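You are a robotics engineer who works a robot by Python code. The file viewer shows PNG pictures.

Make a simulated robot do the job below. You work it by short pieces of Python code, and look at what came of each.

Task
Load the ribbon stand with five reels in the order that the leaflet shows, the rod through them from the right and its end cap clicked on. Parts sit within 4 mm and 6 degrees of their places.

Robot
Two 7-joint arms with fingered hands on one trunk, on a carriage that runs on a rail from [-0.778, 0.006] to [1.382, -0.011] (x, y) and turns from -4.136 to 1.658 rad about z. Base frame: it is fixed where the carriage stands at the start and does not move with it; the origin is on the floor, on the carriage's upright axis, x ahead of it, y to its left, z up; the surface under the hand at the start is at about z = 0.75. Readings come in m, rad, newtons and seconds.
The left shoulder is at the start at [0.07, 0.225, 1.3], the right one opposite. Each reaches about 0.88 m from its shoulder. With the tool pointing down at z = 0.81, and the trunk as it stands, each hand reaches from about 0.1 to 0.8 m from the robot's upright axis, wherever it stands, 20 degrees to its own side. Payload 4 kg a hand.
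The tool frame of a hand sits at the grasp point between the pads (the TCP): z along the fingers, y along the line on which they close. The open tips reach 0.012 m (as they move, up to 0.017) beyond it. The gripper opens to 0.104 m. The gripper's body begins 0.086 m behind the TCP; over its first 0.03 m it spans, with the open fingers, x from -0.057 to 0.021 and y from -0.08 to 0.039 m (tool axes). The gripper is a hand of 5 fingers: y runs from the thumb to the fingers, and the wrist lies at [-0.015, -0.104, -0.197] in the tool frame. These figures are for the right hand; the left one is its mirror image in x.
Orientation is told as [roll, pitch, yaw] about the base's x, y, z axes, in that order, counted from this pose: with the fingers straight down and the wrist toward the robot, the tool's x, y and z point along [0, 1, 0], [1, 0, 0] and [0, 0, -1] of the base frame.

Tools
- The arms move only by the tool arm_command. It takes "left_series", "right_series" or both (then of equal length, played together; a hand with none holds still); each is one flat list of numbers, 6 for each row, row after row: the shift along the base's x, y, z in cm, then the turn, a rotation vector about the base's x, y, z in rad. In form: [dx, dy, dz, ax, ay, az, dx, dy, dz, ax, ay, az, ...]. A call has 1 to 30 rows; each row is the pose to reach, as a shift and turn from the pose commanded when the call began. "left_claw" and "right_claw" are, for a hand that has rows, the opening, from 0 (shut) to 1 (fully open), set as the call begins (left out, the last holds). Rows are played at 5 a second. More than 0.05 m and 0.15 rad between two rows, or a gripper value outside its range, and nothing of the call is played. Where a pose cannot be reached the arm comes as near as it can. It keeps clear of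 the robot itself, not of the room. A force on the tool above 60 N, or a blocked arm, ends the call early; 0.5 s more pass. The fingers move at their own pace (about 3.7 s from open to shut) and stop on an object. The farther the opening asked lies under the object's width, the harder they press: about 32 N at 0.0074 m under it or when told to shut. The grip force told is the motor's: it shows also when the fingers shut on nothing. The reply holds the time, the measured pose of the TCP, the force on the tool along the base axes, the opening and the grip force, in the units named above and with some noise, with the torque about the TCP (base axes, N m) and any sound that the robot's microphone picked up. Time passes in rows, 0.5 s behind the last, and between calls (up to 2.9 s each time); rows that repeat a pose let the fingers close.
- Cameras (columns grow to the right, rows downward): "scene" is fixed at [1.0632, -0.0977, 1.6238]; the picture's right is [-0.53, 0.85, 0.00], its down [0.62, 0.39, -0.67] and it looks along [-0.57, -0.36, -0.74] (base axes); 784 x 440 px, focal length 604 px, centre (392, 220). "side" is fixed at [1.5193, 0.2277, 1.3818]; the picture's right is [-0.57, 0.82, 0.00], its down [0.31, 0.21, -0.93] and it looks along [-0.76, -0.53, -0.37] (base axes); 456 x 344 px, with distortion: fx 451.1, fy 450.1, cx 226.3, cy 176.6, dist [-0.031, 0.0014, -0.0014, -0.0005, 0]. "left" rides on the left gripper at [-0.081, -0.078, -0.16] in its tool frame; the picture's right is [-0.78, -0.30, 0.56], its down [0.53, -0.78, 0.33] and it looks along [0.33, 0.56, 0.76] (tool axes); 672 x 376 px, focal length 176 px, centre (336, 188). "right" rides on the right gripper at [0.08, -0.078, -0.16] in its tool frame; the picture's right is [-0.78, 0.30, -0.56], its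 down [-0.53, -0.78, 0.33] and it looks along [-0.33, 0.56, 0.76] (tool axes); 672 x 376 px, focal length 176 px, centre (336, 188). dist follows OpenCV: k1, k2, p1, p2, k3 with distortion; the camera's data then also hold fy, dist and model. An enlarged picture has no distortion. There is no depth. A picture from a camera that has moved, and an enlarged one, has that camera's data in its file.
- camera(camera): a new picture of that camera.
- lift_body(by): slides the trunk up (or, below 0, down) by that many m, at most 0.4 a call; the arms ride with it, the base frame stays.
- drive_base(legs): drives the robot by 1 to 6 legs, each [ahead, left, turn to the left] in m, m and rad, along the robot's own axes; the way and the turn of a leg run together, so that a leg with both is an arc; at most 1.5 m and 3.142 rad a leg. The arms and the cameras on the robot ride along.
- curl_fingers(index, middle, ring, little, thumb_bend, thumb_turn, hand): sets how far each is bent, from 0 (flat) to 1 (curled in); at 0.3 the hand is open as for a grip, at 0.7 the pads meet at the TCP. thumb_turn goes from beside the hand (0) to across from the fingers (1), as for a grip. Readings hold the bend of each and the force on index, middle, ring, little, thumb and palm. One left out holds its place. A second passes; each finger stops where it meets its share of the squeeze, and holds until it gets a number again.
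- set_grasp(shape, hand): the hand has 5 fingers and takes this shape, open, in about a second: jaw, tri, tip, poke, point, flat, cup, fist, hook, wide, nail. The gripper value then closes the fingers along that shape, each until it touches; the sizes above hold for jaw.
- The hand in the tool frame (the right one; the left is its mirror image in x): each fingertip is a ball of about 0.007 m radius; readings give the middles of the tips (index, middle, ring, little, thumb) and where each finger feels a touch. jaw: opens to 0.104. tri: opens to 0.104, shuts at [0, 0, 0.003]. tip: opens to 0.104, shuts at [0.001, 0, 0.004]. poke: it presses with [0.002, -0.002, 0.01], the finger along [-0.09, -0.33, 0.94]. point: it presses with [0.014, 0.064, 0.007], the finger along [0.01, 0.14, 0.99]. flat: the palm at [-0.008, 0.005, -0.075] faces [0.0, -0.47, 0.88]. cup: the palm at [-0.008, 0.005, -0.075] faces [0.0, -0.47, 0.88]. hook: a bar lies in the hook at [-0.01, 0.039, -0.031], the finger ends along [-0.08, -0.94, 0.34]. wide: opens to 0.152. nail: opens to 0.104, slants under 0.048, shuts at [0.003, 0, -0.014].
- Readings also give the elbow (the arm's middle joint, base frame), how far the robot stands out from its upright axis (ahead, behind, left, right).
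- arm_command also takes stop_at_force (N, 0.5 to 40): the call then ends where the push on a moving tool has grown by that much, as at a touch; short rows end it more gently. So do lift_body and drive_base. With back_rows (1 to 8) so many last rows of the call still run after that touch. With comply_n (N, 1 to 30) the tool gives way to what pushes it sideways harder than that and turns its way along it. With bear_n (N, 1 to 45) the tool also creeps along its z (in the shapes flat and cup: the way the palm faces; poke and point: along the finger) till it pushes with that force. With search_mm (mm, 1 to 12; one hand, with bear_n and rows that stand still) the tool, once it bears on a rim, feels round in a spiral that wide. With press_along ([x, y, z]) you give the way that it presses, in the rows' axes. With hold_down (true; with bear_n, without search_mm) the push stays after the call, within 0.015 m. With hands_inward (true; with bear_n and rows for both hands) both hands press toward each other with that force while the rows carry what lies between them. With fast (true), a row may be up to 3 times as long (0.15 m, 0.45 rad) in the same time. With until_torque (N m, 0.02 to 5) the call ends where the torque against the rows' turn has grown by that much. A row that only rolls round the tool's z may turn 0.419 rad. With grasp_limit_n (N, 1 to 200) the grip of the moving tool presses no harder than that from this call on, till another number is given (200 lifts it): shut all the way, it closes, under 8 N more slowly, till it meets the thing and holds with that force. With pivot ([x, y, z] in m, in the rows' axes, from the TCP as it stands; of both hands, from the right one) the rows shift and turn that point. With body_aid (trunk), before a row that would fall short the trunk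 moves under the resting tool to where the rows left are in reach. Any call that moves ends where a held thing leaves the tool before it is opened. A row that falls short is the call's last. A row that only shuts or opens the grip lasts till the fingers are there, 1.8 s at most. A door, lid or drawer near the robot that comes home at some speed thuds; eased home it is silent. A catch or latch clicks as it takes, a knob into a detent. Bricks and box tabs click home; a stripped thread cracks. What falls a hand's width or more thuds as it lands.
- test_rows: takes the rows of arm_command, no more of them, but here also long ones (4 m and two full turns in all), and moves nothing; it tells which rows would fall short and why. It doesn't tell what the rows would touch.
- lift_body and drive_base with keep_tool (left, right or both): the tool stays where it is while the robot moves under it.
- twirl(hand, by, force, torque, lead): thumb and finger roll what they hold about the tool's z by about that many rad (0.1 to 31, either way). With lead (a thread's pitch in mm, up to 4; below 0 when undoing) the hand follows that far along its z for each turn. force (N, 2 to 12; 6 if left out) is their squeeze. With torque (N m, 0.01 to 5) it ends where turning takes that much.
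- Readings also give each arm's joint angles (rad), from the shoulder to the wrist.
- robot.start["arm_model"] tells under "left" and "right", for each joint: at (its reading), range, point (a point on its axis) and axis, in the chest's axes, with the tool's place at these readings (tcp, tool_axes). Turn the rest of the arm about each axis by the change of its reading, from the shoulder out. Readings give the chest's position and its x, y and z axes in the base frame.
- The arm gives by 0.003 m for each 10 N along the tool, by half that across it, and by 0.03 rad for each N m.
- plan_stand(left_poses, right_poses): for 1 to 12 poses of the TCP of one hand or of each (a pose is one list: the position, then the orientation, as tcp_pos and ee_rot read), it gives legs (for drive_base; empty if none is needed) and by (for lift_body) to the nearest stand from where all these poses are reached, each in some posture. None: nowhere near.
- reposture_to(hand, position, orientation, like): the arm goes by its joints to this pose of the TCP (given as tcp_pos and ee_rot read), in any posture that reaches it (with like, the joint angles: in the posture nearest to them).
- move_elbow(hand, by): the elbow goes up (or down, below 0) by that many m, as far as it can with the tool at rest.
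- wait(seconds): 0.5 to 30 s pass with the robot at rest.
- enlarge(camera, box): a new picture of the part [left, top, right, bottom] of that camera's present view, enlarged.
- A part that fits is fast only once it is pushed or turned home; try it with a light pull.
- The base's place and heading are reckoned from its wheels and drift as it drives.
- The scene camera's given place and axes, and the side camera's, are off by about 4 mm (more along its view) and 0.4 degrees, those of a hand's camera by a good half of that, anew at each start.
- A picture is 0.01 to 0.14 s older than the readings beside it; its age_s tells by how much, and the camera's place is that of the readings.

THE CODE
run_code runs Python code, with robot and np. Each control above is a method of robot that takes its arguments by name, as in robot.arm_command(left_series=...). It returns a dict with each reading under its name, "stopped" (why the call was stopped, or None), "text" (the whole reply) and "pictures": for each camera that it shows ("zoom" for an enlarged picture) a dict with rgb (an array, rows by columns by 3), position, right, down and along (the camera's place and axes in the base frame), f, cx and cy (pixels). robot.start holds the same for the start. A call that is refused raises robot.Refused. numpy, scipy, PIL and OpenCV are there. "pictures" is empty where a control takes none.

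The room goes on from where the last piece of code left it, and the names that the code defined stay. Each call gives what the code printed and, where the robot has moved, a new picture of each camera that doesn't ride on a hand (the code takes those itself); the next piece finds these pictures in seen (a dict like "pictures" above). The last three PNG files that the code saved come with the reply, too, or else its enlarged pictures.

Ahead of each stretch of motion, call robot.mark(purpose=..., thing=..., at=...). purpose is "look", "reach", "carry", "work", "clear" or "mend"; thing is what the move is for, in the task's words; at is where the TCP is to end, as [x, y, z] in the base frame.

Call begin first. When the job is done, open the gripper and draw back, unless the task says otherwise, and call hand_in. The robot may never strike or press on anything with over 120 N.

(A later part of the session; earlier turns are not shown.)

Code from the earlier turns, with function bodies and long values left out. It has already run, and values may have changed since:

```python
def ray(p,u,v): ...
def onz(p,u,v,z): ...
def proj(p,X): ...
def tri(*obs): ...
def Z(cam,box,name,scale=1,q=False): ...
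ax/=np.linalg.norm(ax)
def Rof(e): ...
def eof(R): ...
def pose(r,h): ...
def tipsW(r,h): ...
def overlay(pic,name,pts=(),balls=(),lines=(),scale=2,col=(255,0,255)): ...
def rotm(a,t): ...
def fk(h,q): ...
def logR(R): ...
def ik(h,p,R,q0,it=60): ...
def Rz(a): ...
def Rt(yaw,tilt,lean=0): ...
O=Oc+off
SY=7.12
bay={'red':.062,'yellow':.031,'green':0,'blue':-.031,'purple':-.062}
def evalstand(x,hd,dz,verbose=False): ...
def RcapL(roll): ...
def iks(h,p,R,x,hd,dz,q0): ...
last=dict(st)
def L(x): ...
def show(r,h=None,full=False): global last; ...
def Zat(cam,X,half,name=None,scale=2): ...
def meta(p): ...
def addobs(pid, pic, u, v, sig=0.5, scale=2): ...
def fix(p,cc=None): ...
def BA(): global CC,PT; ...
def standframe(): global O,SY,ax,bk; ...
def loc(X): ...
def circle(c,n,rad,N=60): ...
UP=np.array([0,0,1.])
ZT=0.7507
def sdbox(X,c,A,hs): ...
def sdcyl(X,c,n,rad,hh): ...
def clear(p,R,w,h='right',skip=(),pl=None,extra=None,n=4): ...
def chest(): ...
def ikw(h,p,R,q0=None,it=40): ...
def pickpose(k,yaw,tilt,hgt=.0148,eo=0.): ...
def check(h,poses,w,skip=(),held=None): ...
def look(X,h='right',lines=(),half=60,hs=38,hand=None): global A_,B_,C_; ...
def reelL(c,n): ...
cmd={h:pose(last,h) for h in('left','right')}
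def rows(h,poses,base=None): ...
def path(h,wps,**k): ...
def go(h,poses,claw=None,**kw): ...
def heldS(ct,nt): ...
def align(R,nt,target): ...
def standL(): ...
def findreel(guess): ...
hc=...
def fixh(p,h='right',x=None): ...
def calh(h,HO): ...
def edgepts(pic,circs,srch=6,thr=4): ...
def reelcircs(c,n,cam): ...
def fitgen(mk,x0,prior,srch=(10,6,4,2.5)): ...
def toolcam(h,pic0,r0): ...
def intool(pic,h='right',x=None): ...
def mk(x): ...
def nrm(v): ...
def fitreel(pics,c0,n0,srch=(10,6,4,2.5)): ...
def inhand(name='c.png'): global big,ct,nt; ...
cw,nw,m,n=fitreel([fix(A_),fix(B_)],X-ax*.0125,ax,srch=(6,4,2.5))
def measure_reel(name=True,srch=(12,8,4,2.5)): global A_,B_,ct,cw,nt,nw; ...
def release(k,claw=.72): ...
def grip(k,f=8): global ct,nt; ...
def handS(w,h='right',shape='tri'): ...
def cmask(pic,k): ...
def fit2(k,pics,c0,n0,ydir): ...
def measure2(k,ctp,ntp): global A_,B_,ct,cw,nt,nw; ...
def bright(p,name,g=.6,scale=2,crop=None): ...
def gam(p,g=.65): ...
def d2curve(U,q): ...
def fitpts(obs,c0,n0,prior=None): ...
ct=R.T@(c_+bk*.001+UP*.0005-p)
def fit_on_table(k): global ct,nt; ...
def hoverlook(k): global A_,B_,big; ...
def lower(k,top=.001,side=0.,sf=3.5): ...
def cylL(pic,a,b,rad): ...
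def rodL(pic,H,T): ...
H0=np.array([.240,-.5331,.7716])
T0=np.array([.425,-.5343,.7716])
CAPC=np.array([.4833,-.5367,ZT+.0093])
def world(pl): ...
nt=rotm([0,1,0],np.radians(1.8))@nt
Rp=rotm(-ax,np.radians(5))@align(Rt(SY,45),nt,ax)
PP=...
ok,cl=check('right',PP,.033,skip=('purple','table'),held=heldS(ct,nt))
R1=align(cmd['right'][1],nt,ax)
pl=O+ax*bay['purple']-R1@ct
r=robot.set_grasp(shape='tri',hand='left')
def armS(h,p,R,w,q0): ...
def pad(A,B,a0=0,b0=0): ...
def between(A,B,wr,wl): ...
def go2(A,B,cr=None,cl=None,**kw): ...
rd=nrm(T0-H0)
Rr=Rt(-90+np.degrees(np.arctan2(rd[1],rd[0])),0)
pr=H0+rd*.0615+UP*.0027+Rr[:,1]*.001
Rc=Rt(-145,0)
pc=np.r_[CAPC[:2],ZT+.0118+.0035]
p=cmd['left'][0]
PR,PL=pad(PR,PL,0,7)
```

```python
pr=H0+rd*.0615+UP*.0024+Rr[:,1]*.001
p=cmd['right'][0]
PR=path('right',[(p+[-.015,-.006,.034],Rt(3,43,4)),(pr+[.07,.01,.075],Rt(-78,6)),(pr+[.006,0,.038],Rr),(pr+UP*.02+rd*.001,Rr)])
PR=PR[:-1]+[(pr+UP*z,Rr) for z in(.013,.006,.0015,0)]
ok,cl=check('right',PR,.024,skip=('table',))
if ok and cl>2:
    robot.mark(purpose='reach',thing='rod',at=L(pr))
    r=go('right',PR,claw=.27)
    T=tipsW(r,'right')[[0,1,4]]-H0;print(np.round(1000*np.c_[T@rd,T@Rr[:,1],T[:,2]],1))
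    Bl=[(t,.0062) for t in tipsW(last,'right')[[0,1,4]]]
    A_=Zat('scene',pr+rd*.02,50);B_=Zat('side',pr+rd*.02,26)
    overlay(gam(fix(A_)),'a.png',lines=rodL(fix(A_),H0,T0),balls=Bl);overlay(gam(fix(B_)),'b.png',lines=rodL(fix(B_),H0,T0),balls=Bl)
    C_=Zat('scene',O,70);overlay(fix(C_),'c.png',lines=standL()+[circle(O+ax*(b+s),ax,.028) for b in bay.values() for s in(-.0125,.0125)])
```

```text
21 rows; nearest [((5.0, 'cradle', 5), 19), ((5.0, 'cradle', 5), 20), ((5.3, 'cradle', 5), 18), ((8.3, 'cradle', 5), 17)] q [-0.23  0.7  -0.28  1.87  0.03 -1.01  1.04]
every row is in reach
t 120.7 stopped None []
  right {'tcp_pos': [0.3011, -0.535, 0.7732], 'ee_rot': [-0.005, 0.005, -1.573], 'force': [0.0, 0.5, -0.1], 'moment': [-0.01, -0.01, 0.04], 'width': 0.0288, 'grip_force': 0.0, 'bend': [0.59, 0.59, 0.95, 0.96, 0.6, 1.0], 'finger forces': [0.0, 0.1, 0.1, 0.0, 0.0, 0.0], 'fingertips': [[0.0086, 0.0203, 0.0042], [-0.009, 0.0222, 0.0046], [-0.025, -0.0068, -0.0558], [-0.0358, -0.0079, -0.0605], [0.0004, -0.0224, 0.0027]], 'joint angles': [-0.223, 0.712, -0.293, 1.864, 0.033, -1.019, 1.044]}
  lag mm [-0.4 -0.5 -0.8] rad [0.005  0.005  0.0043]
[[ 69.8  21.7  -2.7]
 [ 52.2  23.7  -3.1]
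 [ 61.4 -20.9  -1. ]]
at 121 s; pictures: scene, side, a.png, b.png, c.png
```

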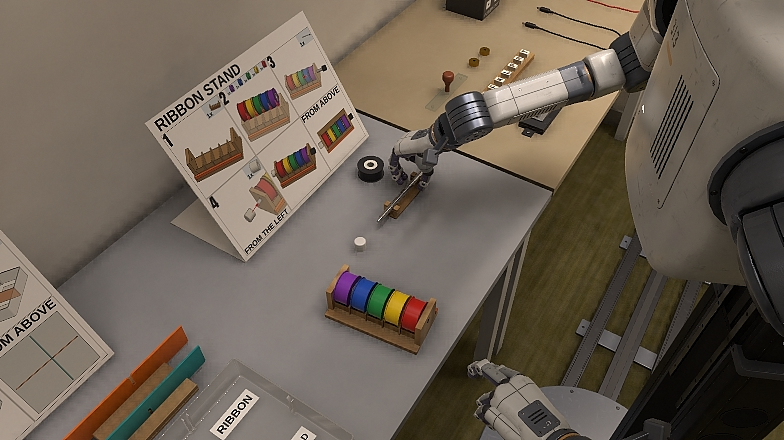

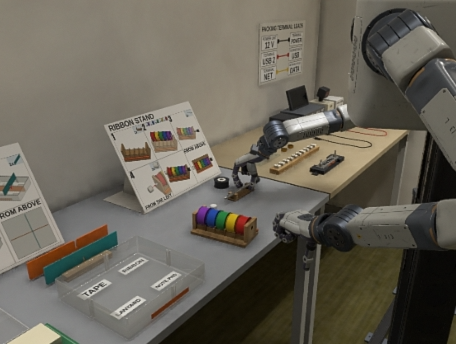

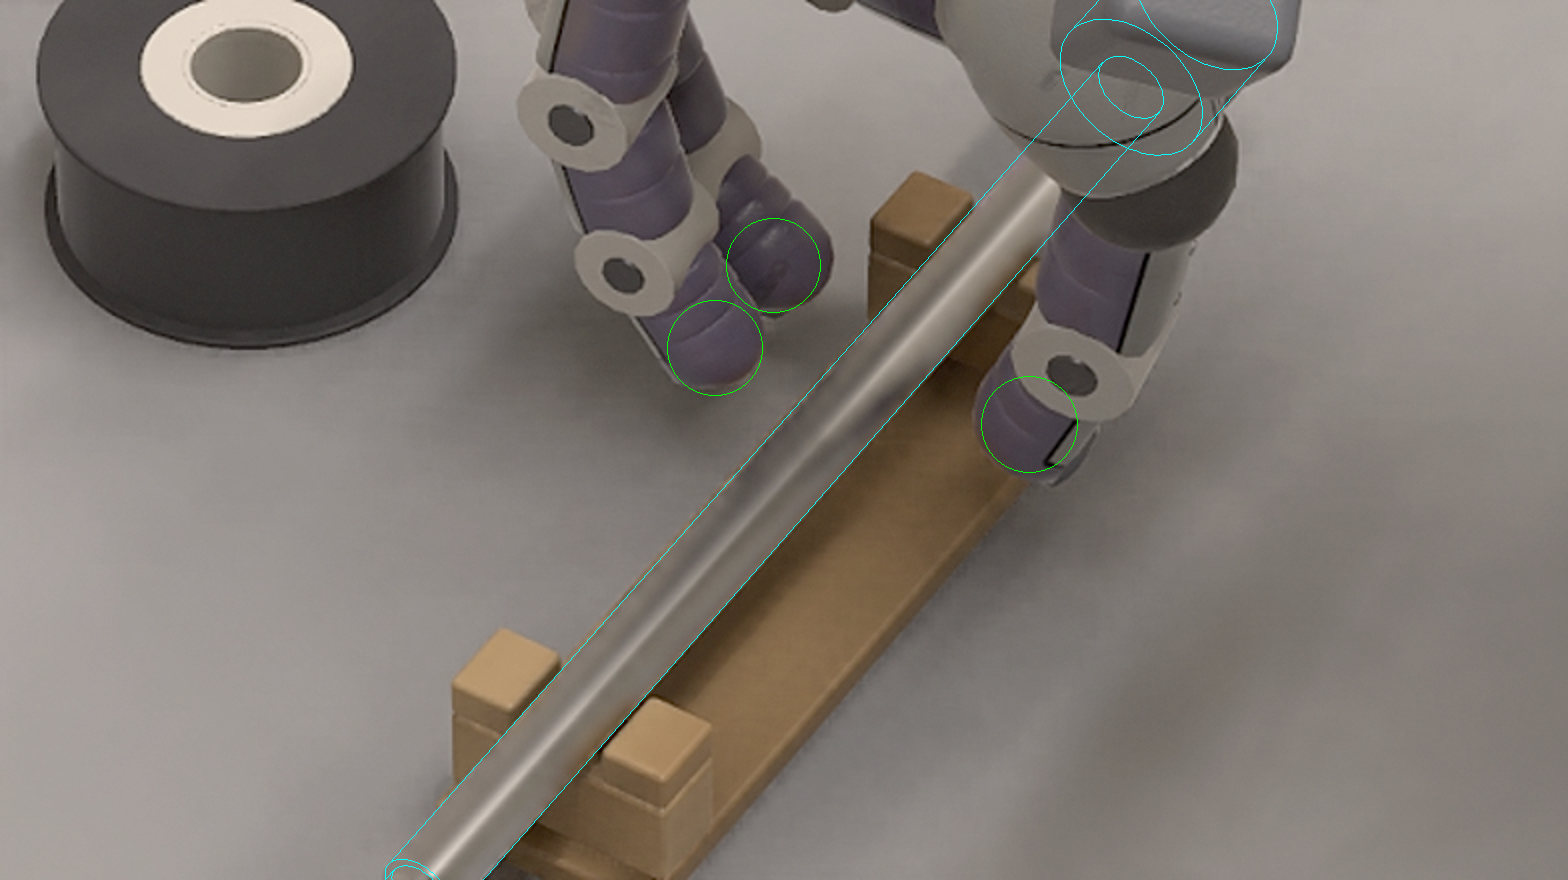

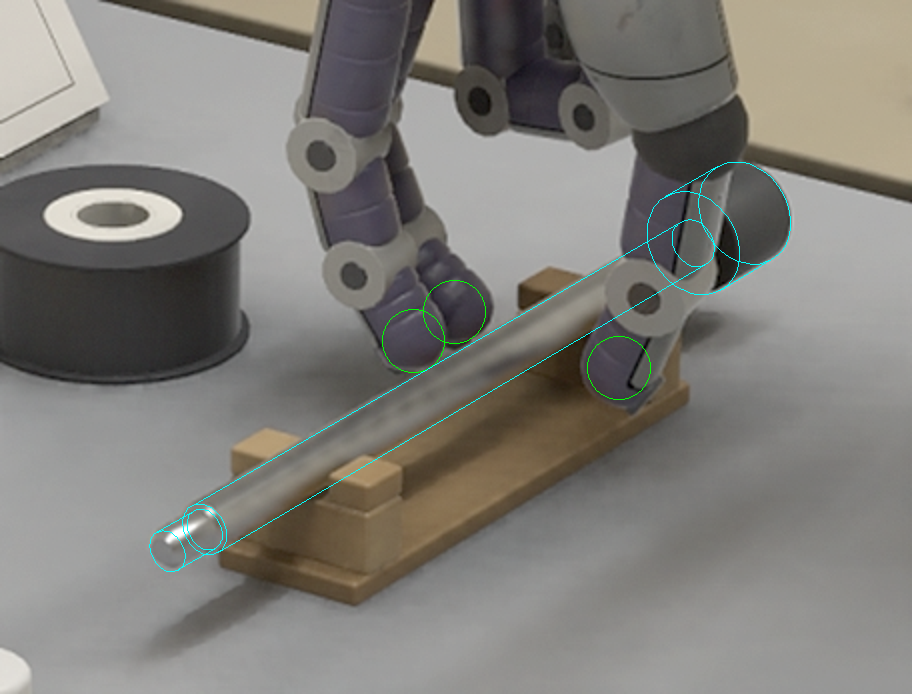

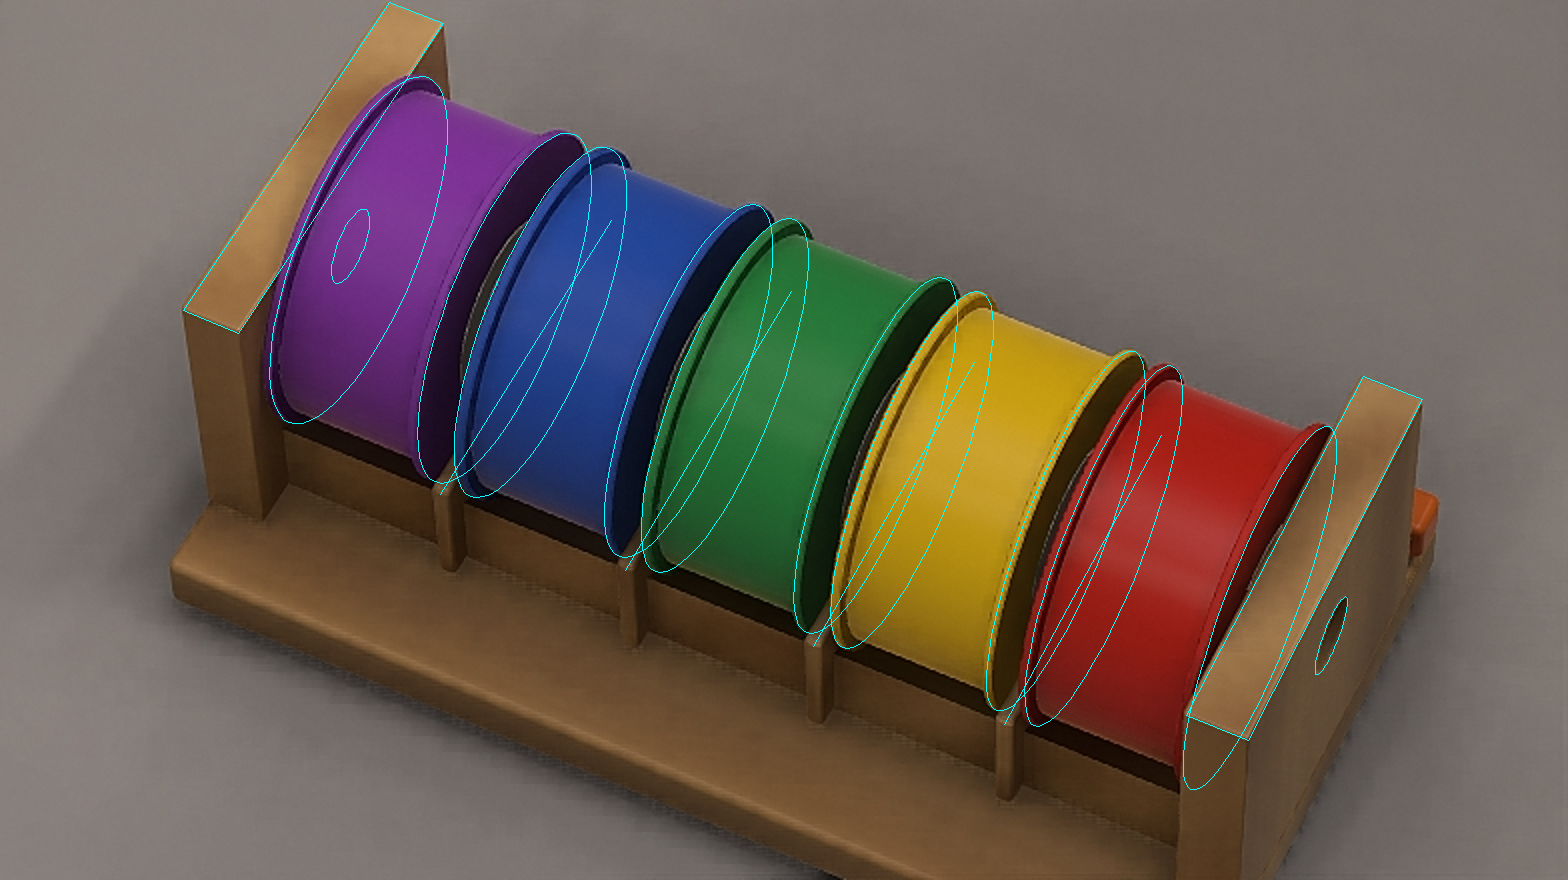

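```python
pc=np.r_[CAPC[:2],ZT+.0115+.0035]+Rc[:,1]*.0003
PL=path('left',[(np.array([.64,-.27,.885]),Rt(-125,0,-17)),(np.array([.53,-.46,.885]),Rt(-140,0,-4)),(pc+[.002,.005,.06],Rc),(pc+UP*.025,Rc)])
PL=PL[:-1]+[(pc+UP*z,Rc) for z in(.02,.011,.004,0)]
ok,cl=check('left',PL,.028,skip=('table',))
PR,PL=pad([(pr+UP*.0003,Rr)],PL);d=between(PR,PL,.024,.04)
if ok and cl>5 and d>40:
    robot.mark(purpose='reach',thing='end cap',at=L(pc))
    r=go2(PR,PL,cl=.38)
    T=tipsW(r,'right')[[0,1,4]]-H0;print(np.round(1000*np.c_[T@rd,T@Rr[:,1],T[:,2]],1))
    T=tipsW(r,'left')[[0,1,4]]-np.r_[CAPC[:2],ZT];print(np.round(1000*np.c_[T@Rc[:,0],T@Rc[:,1],T[:,2]],1))
    Bl=[(t,.0062) for t in tipsW(last,'left')[[0,1,4]]]
    A_=Zat('scene',pc,50);B_=Zat('side',pc,26);capL=lambda q,c,n:cylL(q,c-n*.0093,c+n*.0093,.011)
    overlay(gam(fix(A_)),'a.png',lines=capL(fix(A_),CAPC,UP),balls=Bl);overlay(gam(fix(B_)),'b.png',lines=capL(fix(B_),CAPC,UP),balls=Bl)
    lc0=hc('left');overlay(lc0,'c.png',lines=capL(lc0,CAPC,UP),balls=Bl);rl0=r
```

```text
17 rows; nearest [((9.5, 'cap', 5), 15), ((9.5, 'cap', 5), 16), ((9.7, 'cap', 5), 14), ((13.2, 'cap', 5), 13)] q [ 0.76 -0.16 -1.25  0.79  1.09 -0.74 -0.66]
every row is in reach
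arm to arm [309, 301, 266, 232, 197, 164, 132, 103, 81, 70, 69, 80, 71, 68, 67, 67, 68]
t 124.6 stopped None []
  left {'tcp_pos': [0.483, -0.5379, 0.7639], 'ee_rot': [-0.005, -0.001, -2.533], 'force': [-0.1, 0.6, 0.2], 'moment': [-0.02, 0.01, -0.04], 'width': 0.04, 'grip_force': 0.0, 'bend': [0.55, 0.55, 0.95, 0.96, 0.55, 1.0], 'finger forces': [0.1, 0.1, 0.0, 0.0, 0.1, 0.0], 'fingertips': [[-0.0091, 0.0264, 0.0042], [0.0084, 0.0271, 0.0038], [0.0251, -0.0073, -0.0547], [0.0368, -0.0084, -0.0613], [-0.0002, -0.0279, 0.0029]], 'joint angles': [0.806, -0.154, -1.349, 0.778, 1.19, -0.696, -0.648]}
  right {'tcp_pos': [0.3011, -0.5351, 0.7733], 'ee_rot': [-0.004, 0.005, -1.573], 'force': [0.9, 0.6, 0.0], 'moment': [0.01, -0.03, -0.01], 'width': 0.0288, 'grip_force': 0.0, 'bend': [0.59, 0.59, 0.95, 0.96, 0.6, 1.0], 'finger forces': [0.0, 0.0, 0.0, 0.0, 0.1, 0.0], 'fingertips': [[0.0086, 0.0203, 0.0042], [-0.009, 0.0222, 0.0046], [-0.025, -0.0068, -0.0558], [-0.0358, -0.0079, -0.0605], [0.0004, -0.0224, 0.0027]], 'joint angles': [-0.223, 0.712, -0.293, 1.864, 0.033, -1.019, 1.044]}
  lag left [-0.1 -1.  -1.8] [ 0.0035  0.0037 -0.0023]
  lag right [-0.4 -0.6 -1. ] [0.005  0.004  0.0043]
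[[ 69.8  21.8  -2.6]
 [ 52.2  23.8  -3. ]
 [ 61.4 -20.8  -0.9]]
[[ -8.4  27.3   9.1]
 [  9.1  28.1   9.4]
 [  0.7 -27.   10.3]]
at 125 s; pictures: scene, side, a.png, b.png, c.png
```

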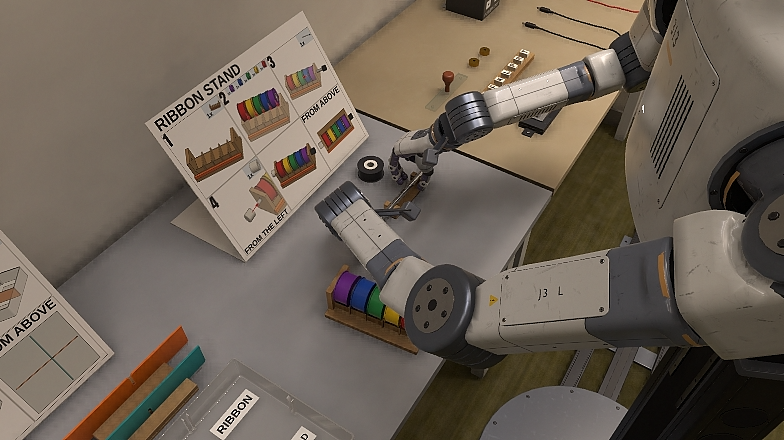

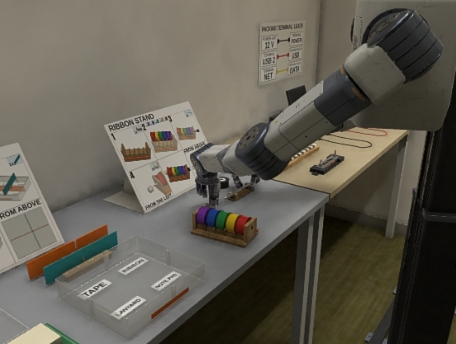

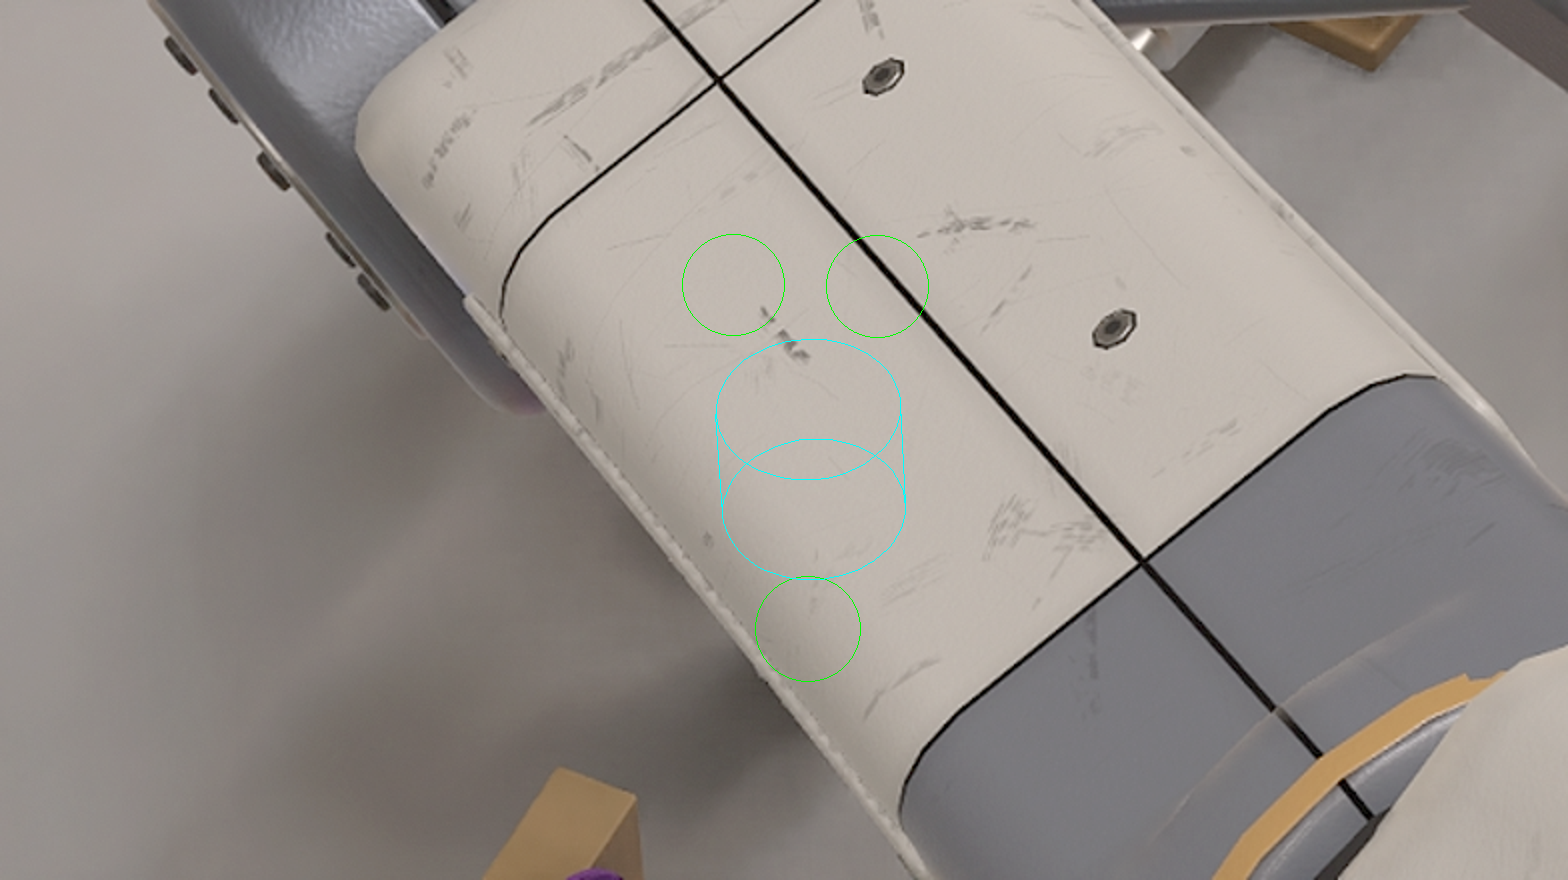

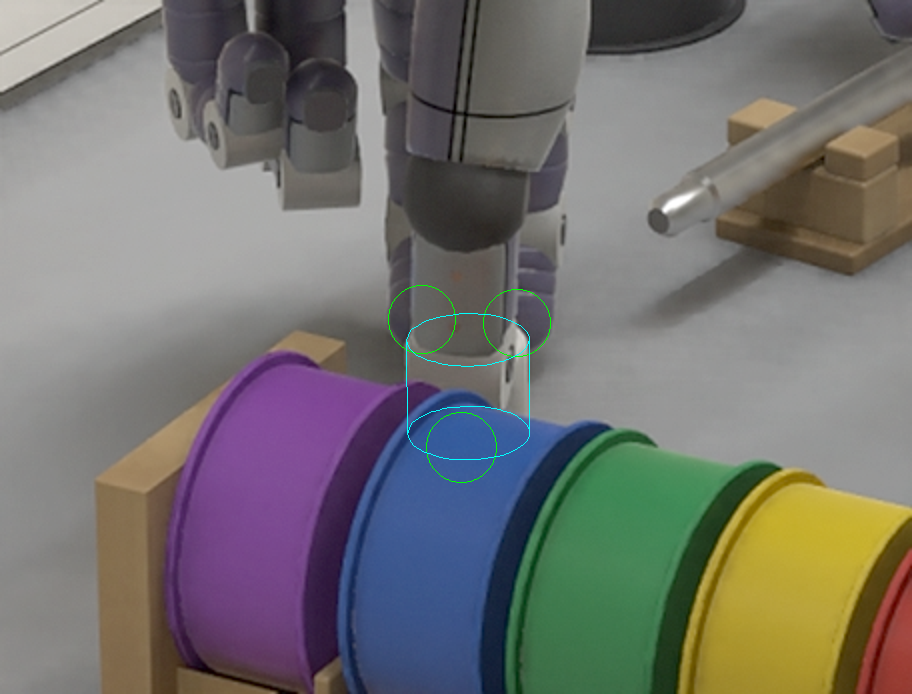

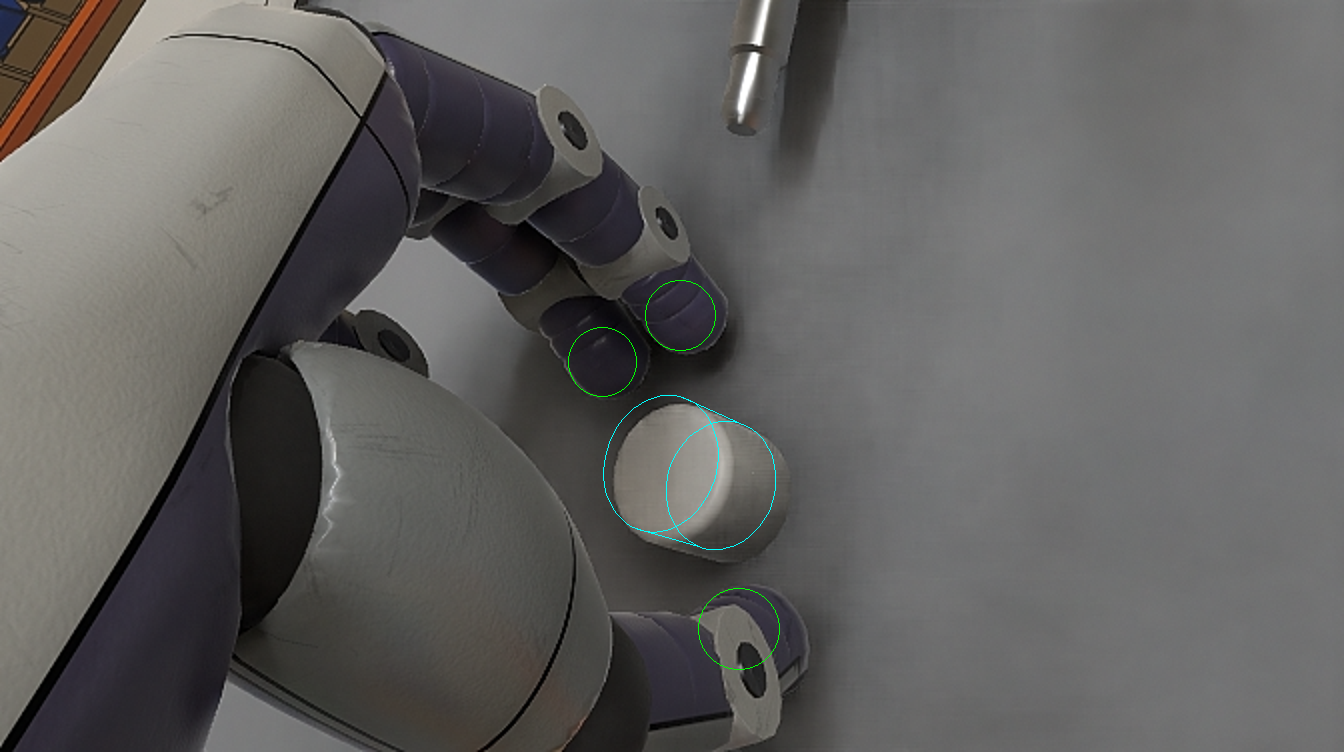

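```python
a_=(cmd['right'][0]+UP*.0008,Rr);b_=(cmd['left'][0]+UP*.0017-Rc[:,0]*.0006,Rc)
r=go2([a_]*5,[b_]*5,cr=0,cl=0,grasp_limit_n=12)
T=tipsW(r,'right')[[0,1,4]]-H0;print(np.round(1000*np.c_[T@rd,T@Rr[:,1],T[:,2]],1))
T=tipsW(r,'left')[[0,1,4]]-np.r_[CAPC[:2],ZT];print(np.round(1000*np.c_[T@Rc[:,0],T@Rc[:,1],T[:,2]],1))
Bl=[(t,.0062) for t in tipsW(last,'right')[[0,1,4]]]
A_=Zat('scene',pr+rd*.02,50);overlay(gam(fix(A_)),'a.png',lines=rodL(fix(A_),H0,T0),balls=Bl)
rc1=robot.enlarge(camera='right',box=[170,110,420,270])['pictures']['zoom'];bright(rc1,'b.png',.8)
lc1=hc('left');bright(lc1,'c.png',.7)
```

```text
t 126.0 stopped None ['left_touch: [[-0.0059, 0.0081, 0.0037], [0.0055, 0.0091, 0.0038], -, -, [0.0002, -0.0122, 0.0042]]', 'right_touch: [[0.0086, 0.0011, 0.0025], [-0.0074, 0.0011, 0.0032], -, -, [0.0, -0.0092, 0.0027]]']
  left {'tcp_pos': [0.4832, -0.5379, 0.7671], 'ee_rot': [-0.005, -0.001, -2.533], 'force': [-0.3, 0.2, 0.5], 'mean force': [-0.06, 0.37, 0.12], 'moment': [-0.01, 0.02, 0.0], 'width': 0.0167, 'grip_force': 8.6, 'bend': [0.66, 0.65, 0.95, 0.96, 0.63, 1.0], 'finger forces': [0.9, 1.0, 0.0, 0.0, 2.2, 0.1], 'fingertips': [[-0.0097, 0.0132, 0.0041], [0.009, 0.0141, 0.0034], [0.0251, -0.0073, -0.0547], [0.0363, -0.0078, -0.0615], [0.0, -0.0186, 0.0035]], 'touch': [[-0.0059, 0.0081, 0.0037], [0.0055, 0.0091, 0.0038], None, None, [0.0002, -0.0122, 0.0042]], 'joint angles': [0.82, -0.145, -1.386, 0.792, 1.211, -0.686, -0.625]}
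  right {'tcp_pos': [0.3009, -0.536, 0.7756], 'ee_rot': [-0.004, 0.003, -1.573], 'force': [0.2, -0.8, 0.9], 'mean force': [0.25, -0.16, 0.28], 'moment': [0.04, 0.03, -0.02], 'width': 0.0039, 'grip_force': 6.3, 'bend': [0.69, 0.7, 0.95, 0.96, 0.66, 1.0], 'finger forces': [0.8, 0.9, 0.1, 0.1, 1.2, 0.0], 'fingertips': [[0.0093, 0.0072, 0.0039], [-0.0084, 0.0075, 0.0039], [-0.025, -0.0068, -0.0558], [-0.0358, -0.0079, -0.0605], [-0.0002, -0.0161, 0.0035]], 'touch': [[0.0086, 0.0011, 0.0025], [-0.0074, 0.0011, 0.0032], None, None, [0.0, -0.0092, 0.0027]], 'joint angles': [-0.223, 0.714, -0.291, 1.866, 0.033, -1.021, 1.042]}
  lag left [ 0.5 -1.5 -0.3] [ 0.0035  0.0037 -0.0023]
  lag right [-0.6 -1.5  0.5] [0.003  0.004  0.0043]
[[ 70.2   9.7   0. ]
 [ 52.5  10.    0.1]
 [ 60.6 -13.6   0.5]]
[[ -8.8  14.   12.4]
 [  9.9  14.9  13. ]
 [  1.  -17.8  12.9]]
at 126 s; pictures: scene, side, a.png, b.png, c.png
```

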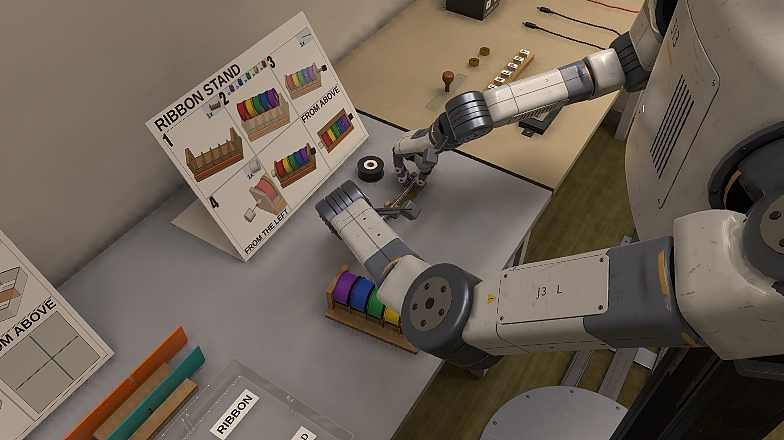

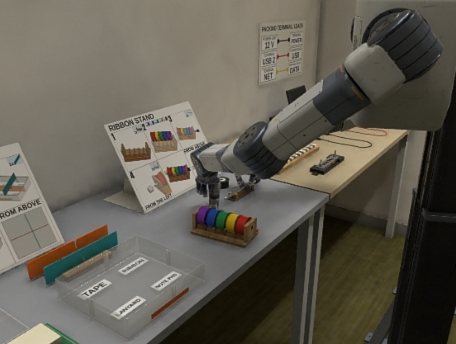

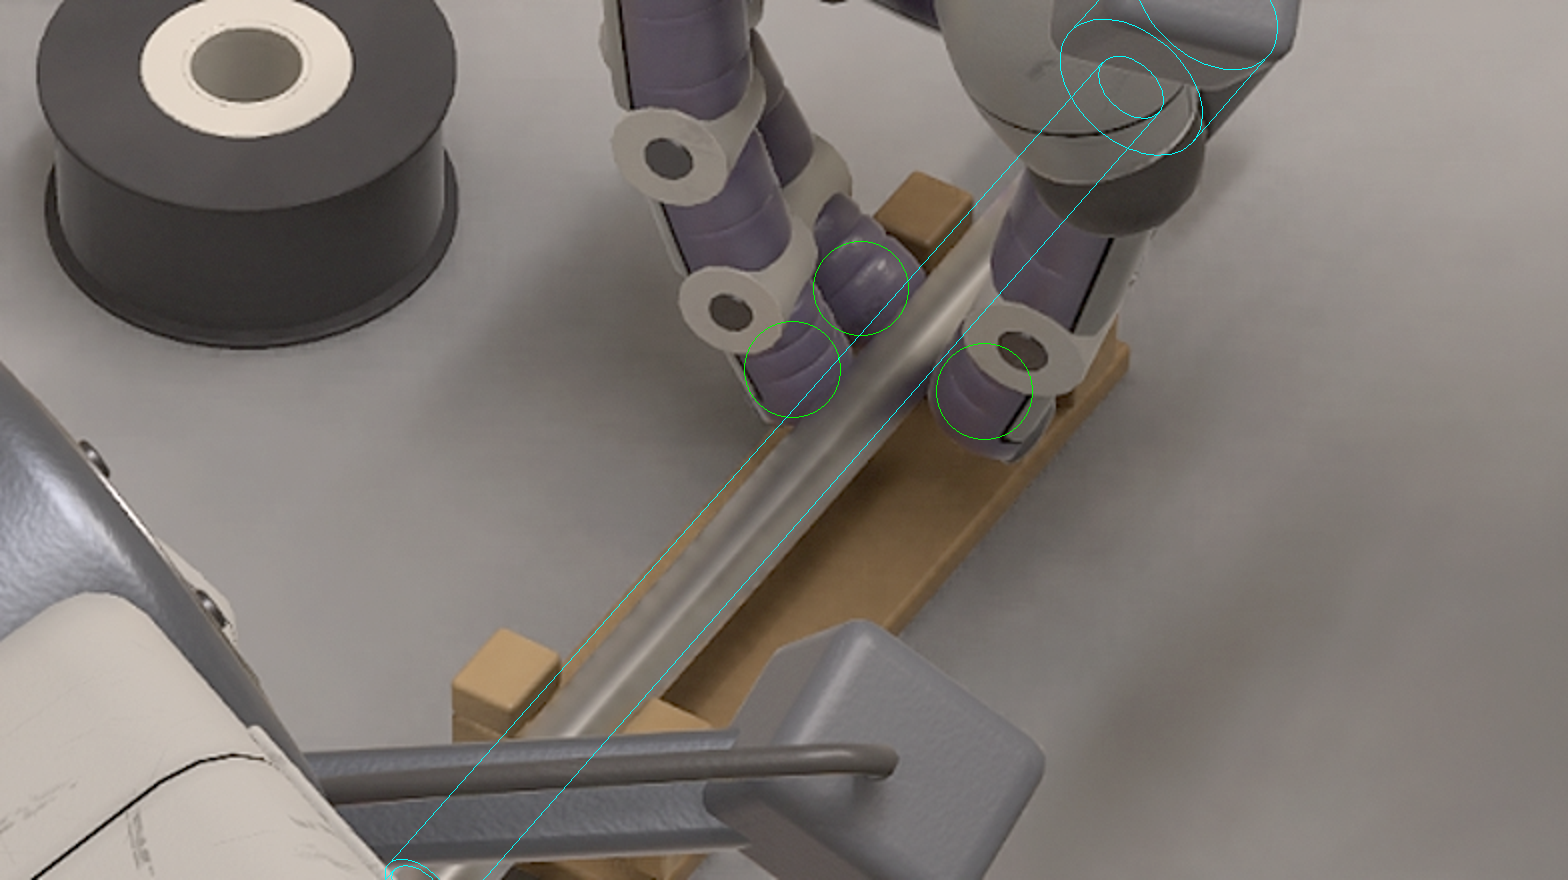

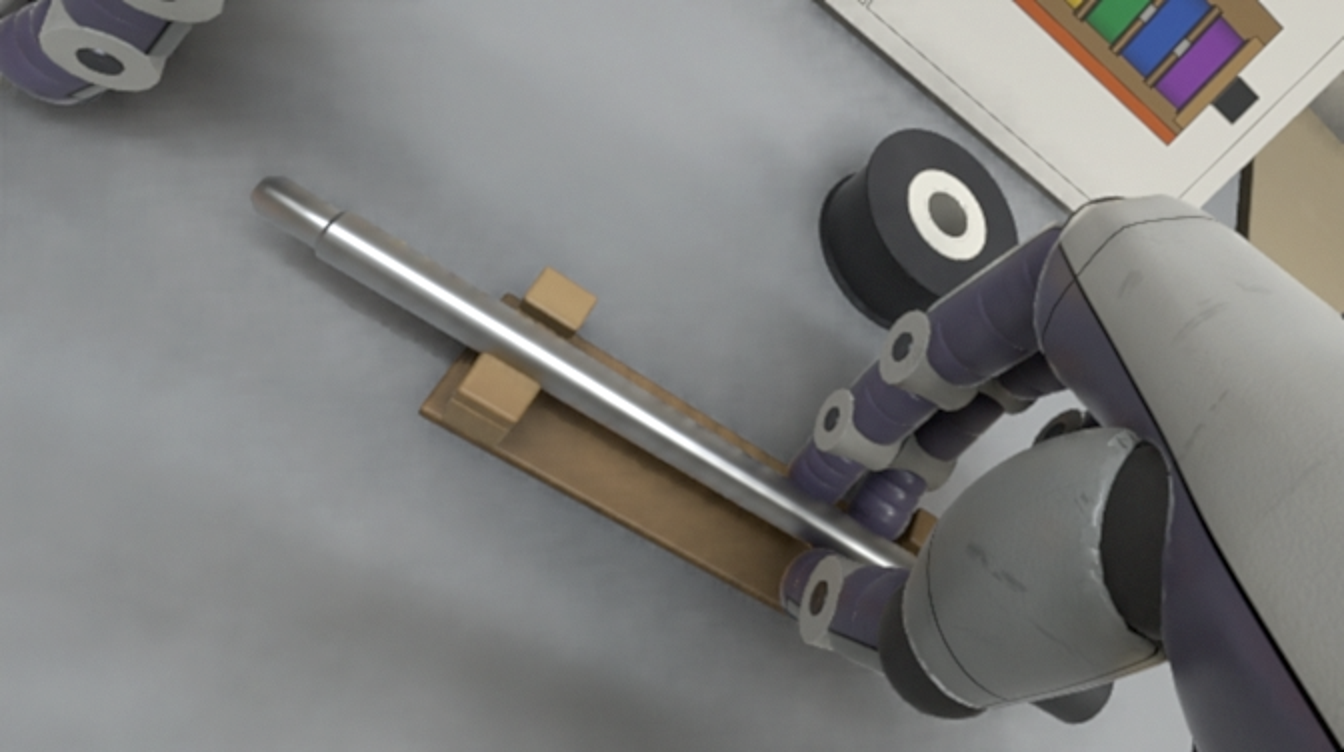

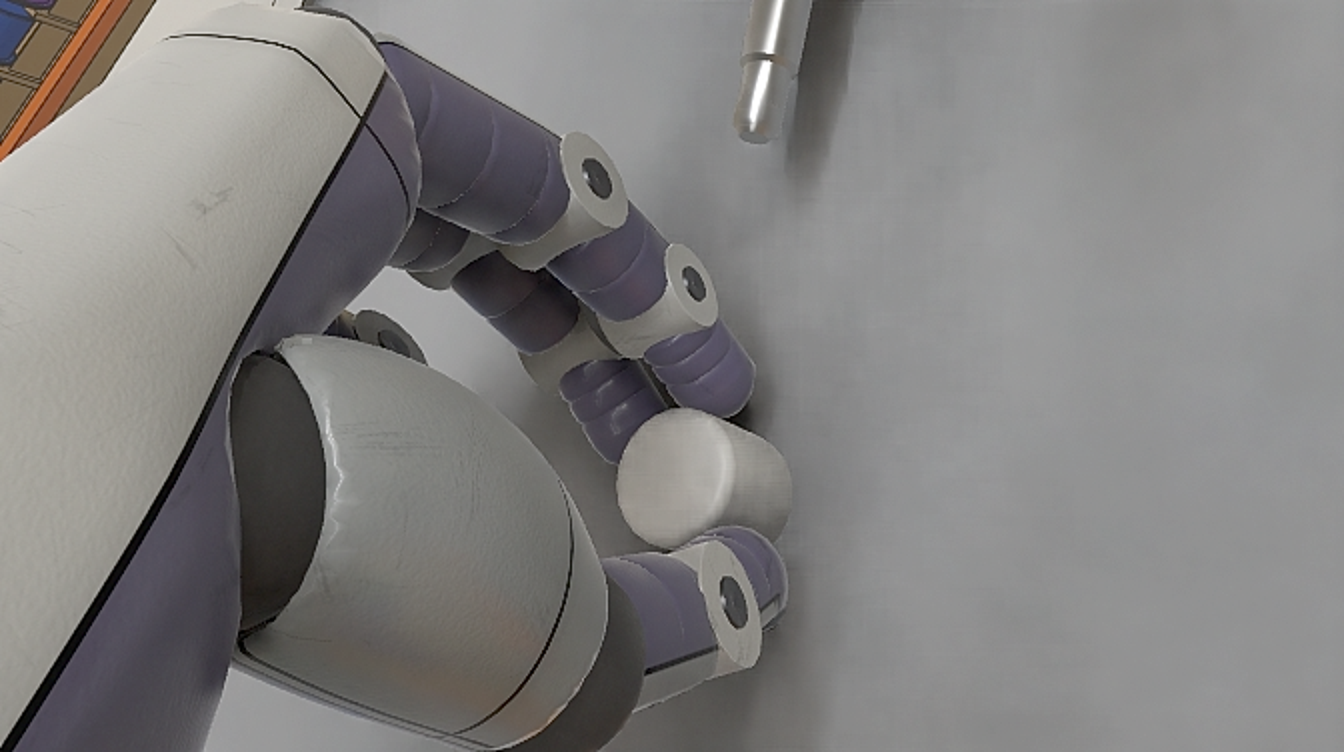

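```python
r=robot.wait(seconds=.5);show(r)
A_=Zat('scene',pr+rd*.02,50);overlay(gam(fix(A_)),'a.png',lines=rodL(fix(A_),H0,T0))
rc1=robot.enlarge(camera='right',box=[170,110,420,270])['pictures']['zoom'];bright(rc1,'b.png',.8)
lc1=hc('left');bright(lc1,'c.png',.7)
```

```text
t 126.5 stopped None ['left_touch: [[-0.0059, 0.008, 0.0042], [0.0066, 0.009, 0.0041], -, -, [-0.0006, -0.0104, 0.0026]]', 'right_touch: [[0.0091, 0.0029, 0.0021], [-0.0093, 0.0029, 0.0015], -, -, [-0.0004, -0.0071, 0.0023]]']
  left {'tcp_pos': [0.4829, -0.5381, 0.7666], 'ee_rot': [-0.005, -0.001, -2.533], 'force': [-0.3, 0.4, 0.8], 'mean force': [0.05, -0.1, 1.23], 'moment': [0.0, 0.04, 0.02], 'width': 0.0171, 'grip_force': 9.7, 'bend': [0.67, 0.65, 0.98, 0.99, 0.63, 1.0], 'finger forces': [3.8, 3.3, 0.1, 0.0, 7.3, 0.0], 'fingertips': [[-0.0085, 0.0115, 0.0033], [0.0091, 0.0131, 0.0025], [0.025, -0.0068, -0.0599], [0.037, -0.0077, -0.0657], [0.0004, -0.0162, 0.0022]], 'touch': [[-0.0059, 0.008, 0.0042], [0.0066, 0.009, 0.0041], None, None, [-0.0006, -0.0104, 0.0026]], 'joint angles': [0.82, -0.147, -1.384, 0.789, 1.213, -0.686, -0.628]}
  right {'tcp_pos': [0.3016, -0.5342, 0.7746], 'ee_rot': [-0.005, 0.005, -1.573], 'force': [-0.4, -0.1, 0.1], 'mean force': [0.19, -0.39, -0.23], 'moment': [0.04, -0.03, 0.01], 'width': 0.005, 'grip_force': 11.8, 'bend': [0.7, 0.7, 0.97, 0.98, 0.66, 1.0], 'finger forces': [4.8, 5.1, 0.0, 0.1, 10.5, 0.0], 'fingertips': [[0.0093, 0.0072, 0.0039], [-0.0092, 0.0068, 0.0038], [-0.0256, -0.0072, -0.0597], [-0.0358, -0.0081, -0.0652], [-0.0004, -0.0122, 0.0032]], 'touch': [[0.0091, 0.0029, 0.0021], [-0.0093, 0.0029, 0.0015], None, None, [-0.0004, -0.0071, 0.0023]], 'joint angles': [-0.225, 0.714, -0.293, 1.866, 0.033, -1.021, 1.044]}
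at 126 s; pictures: scene, side, a.png, b.png, c.png
```

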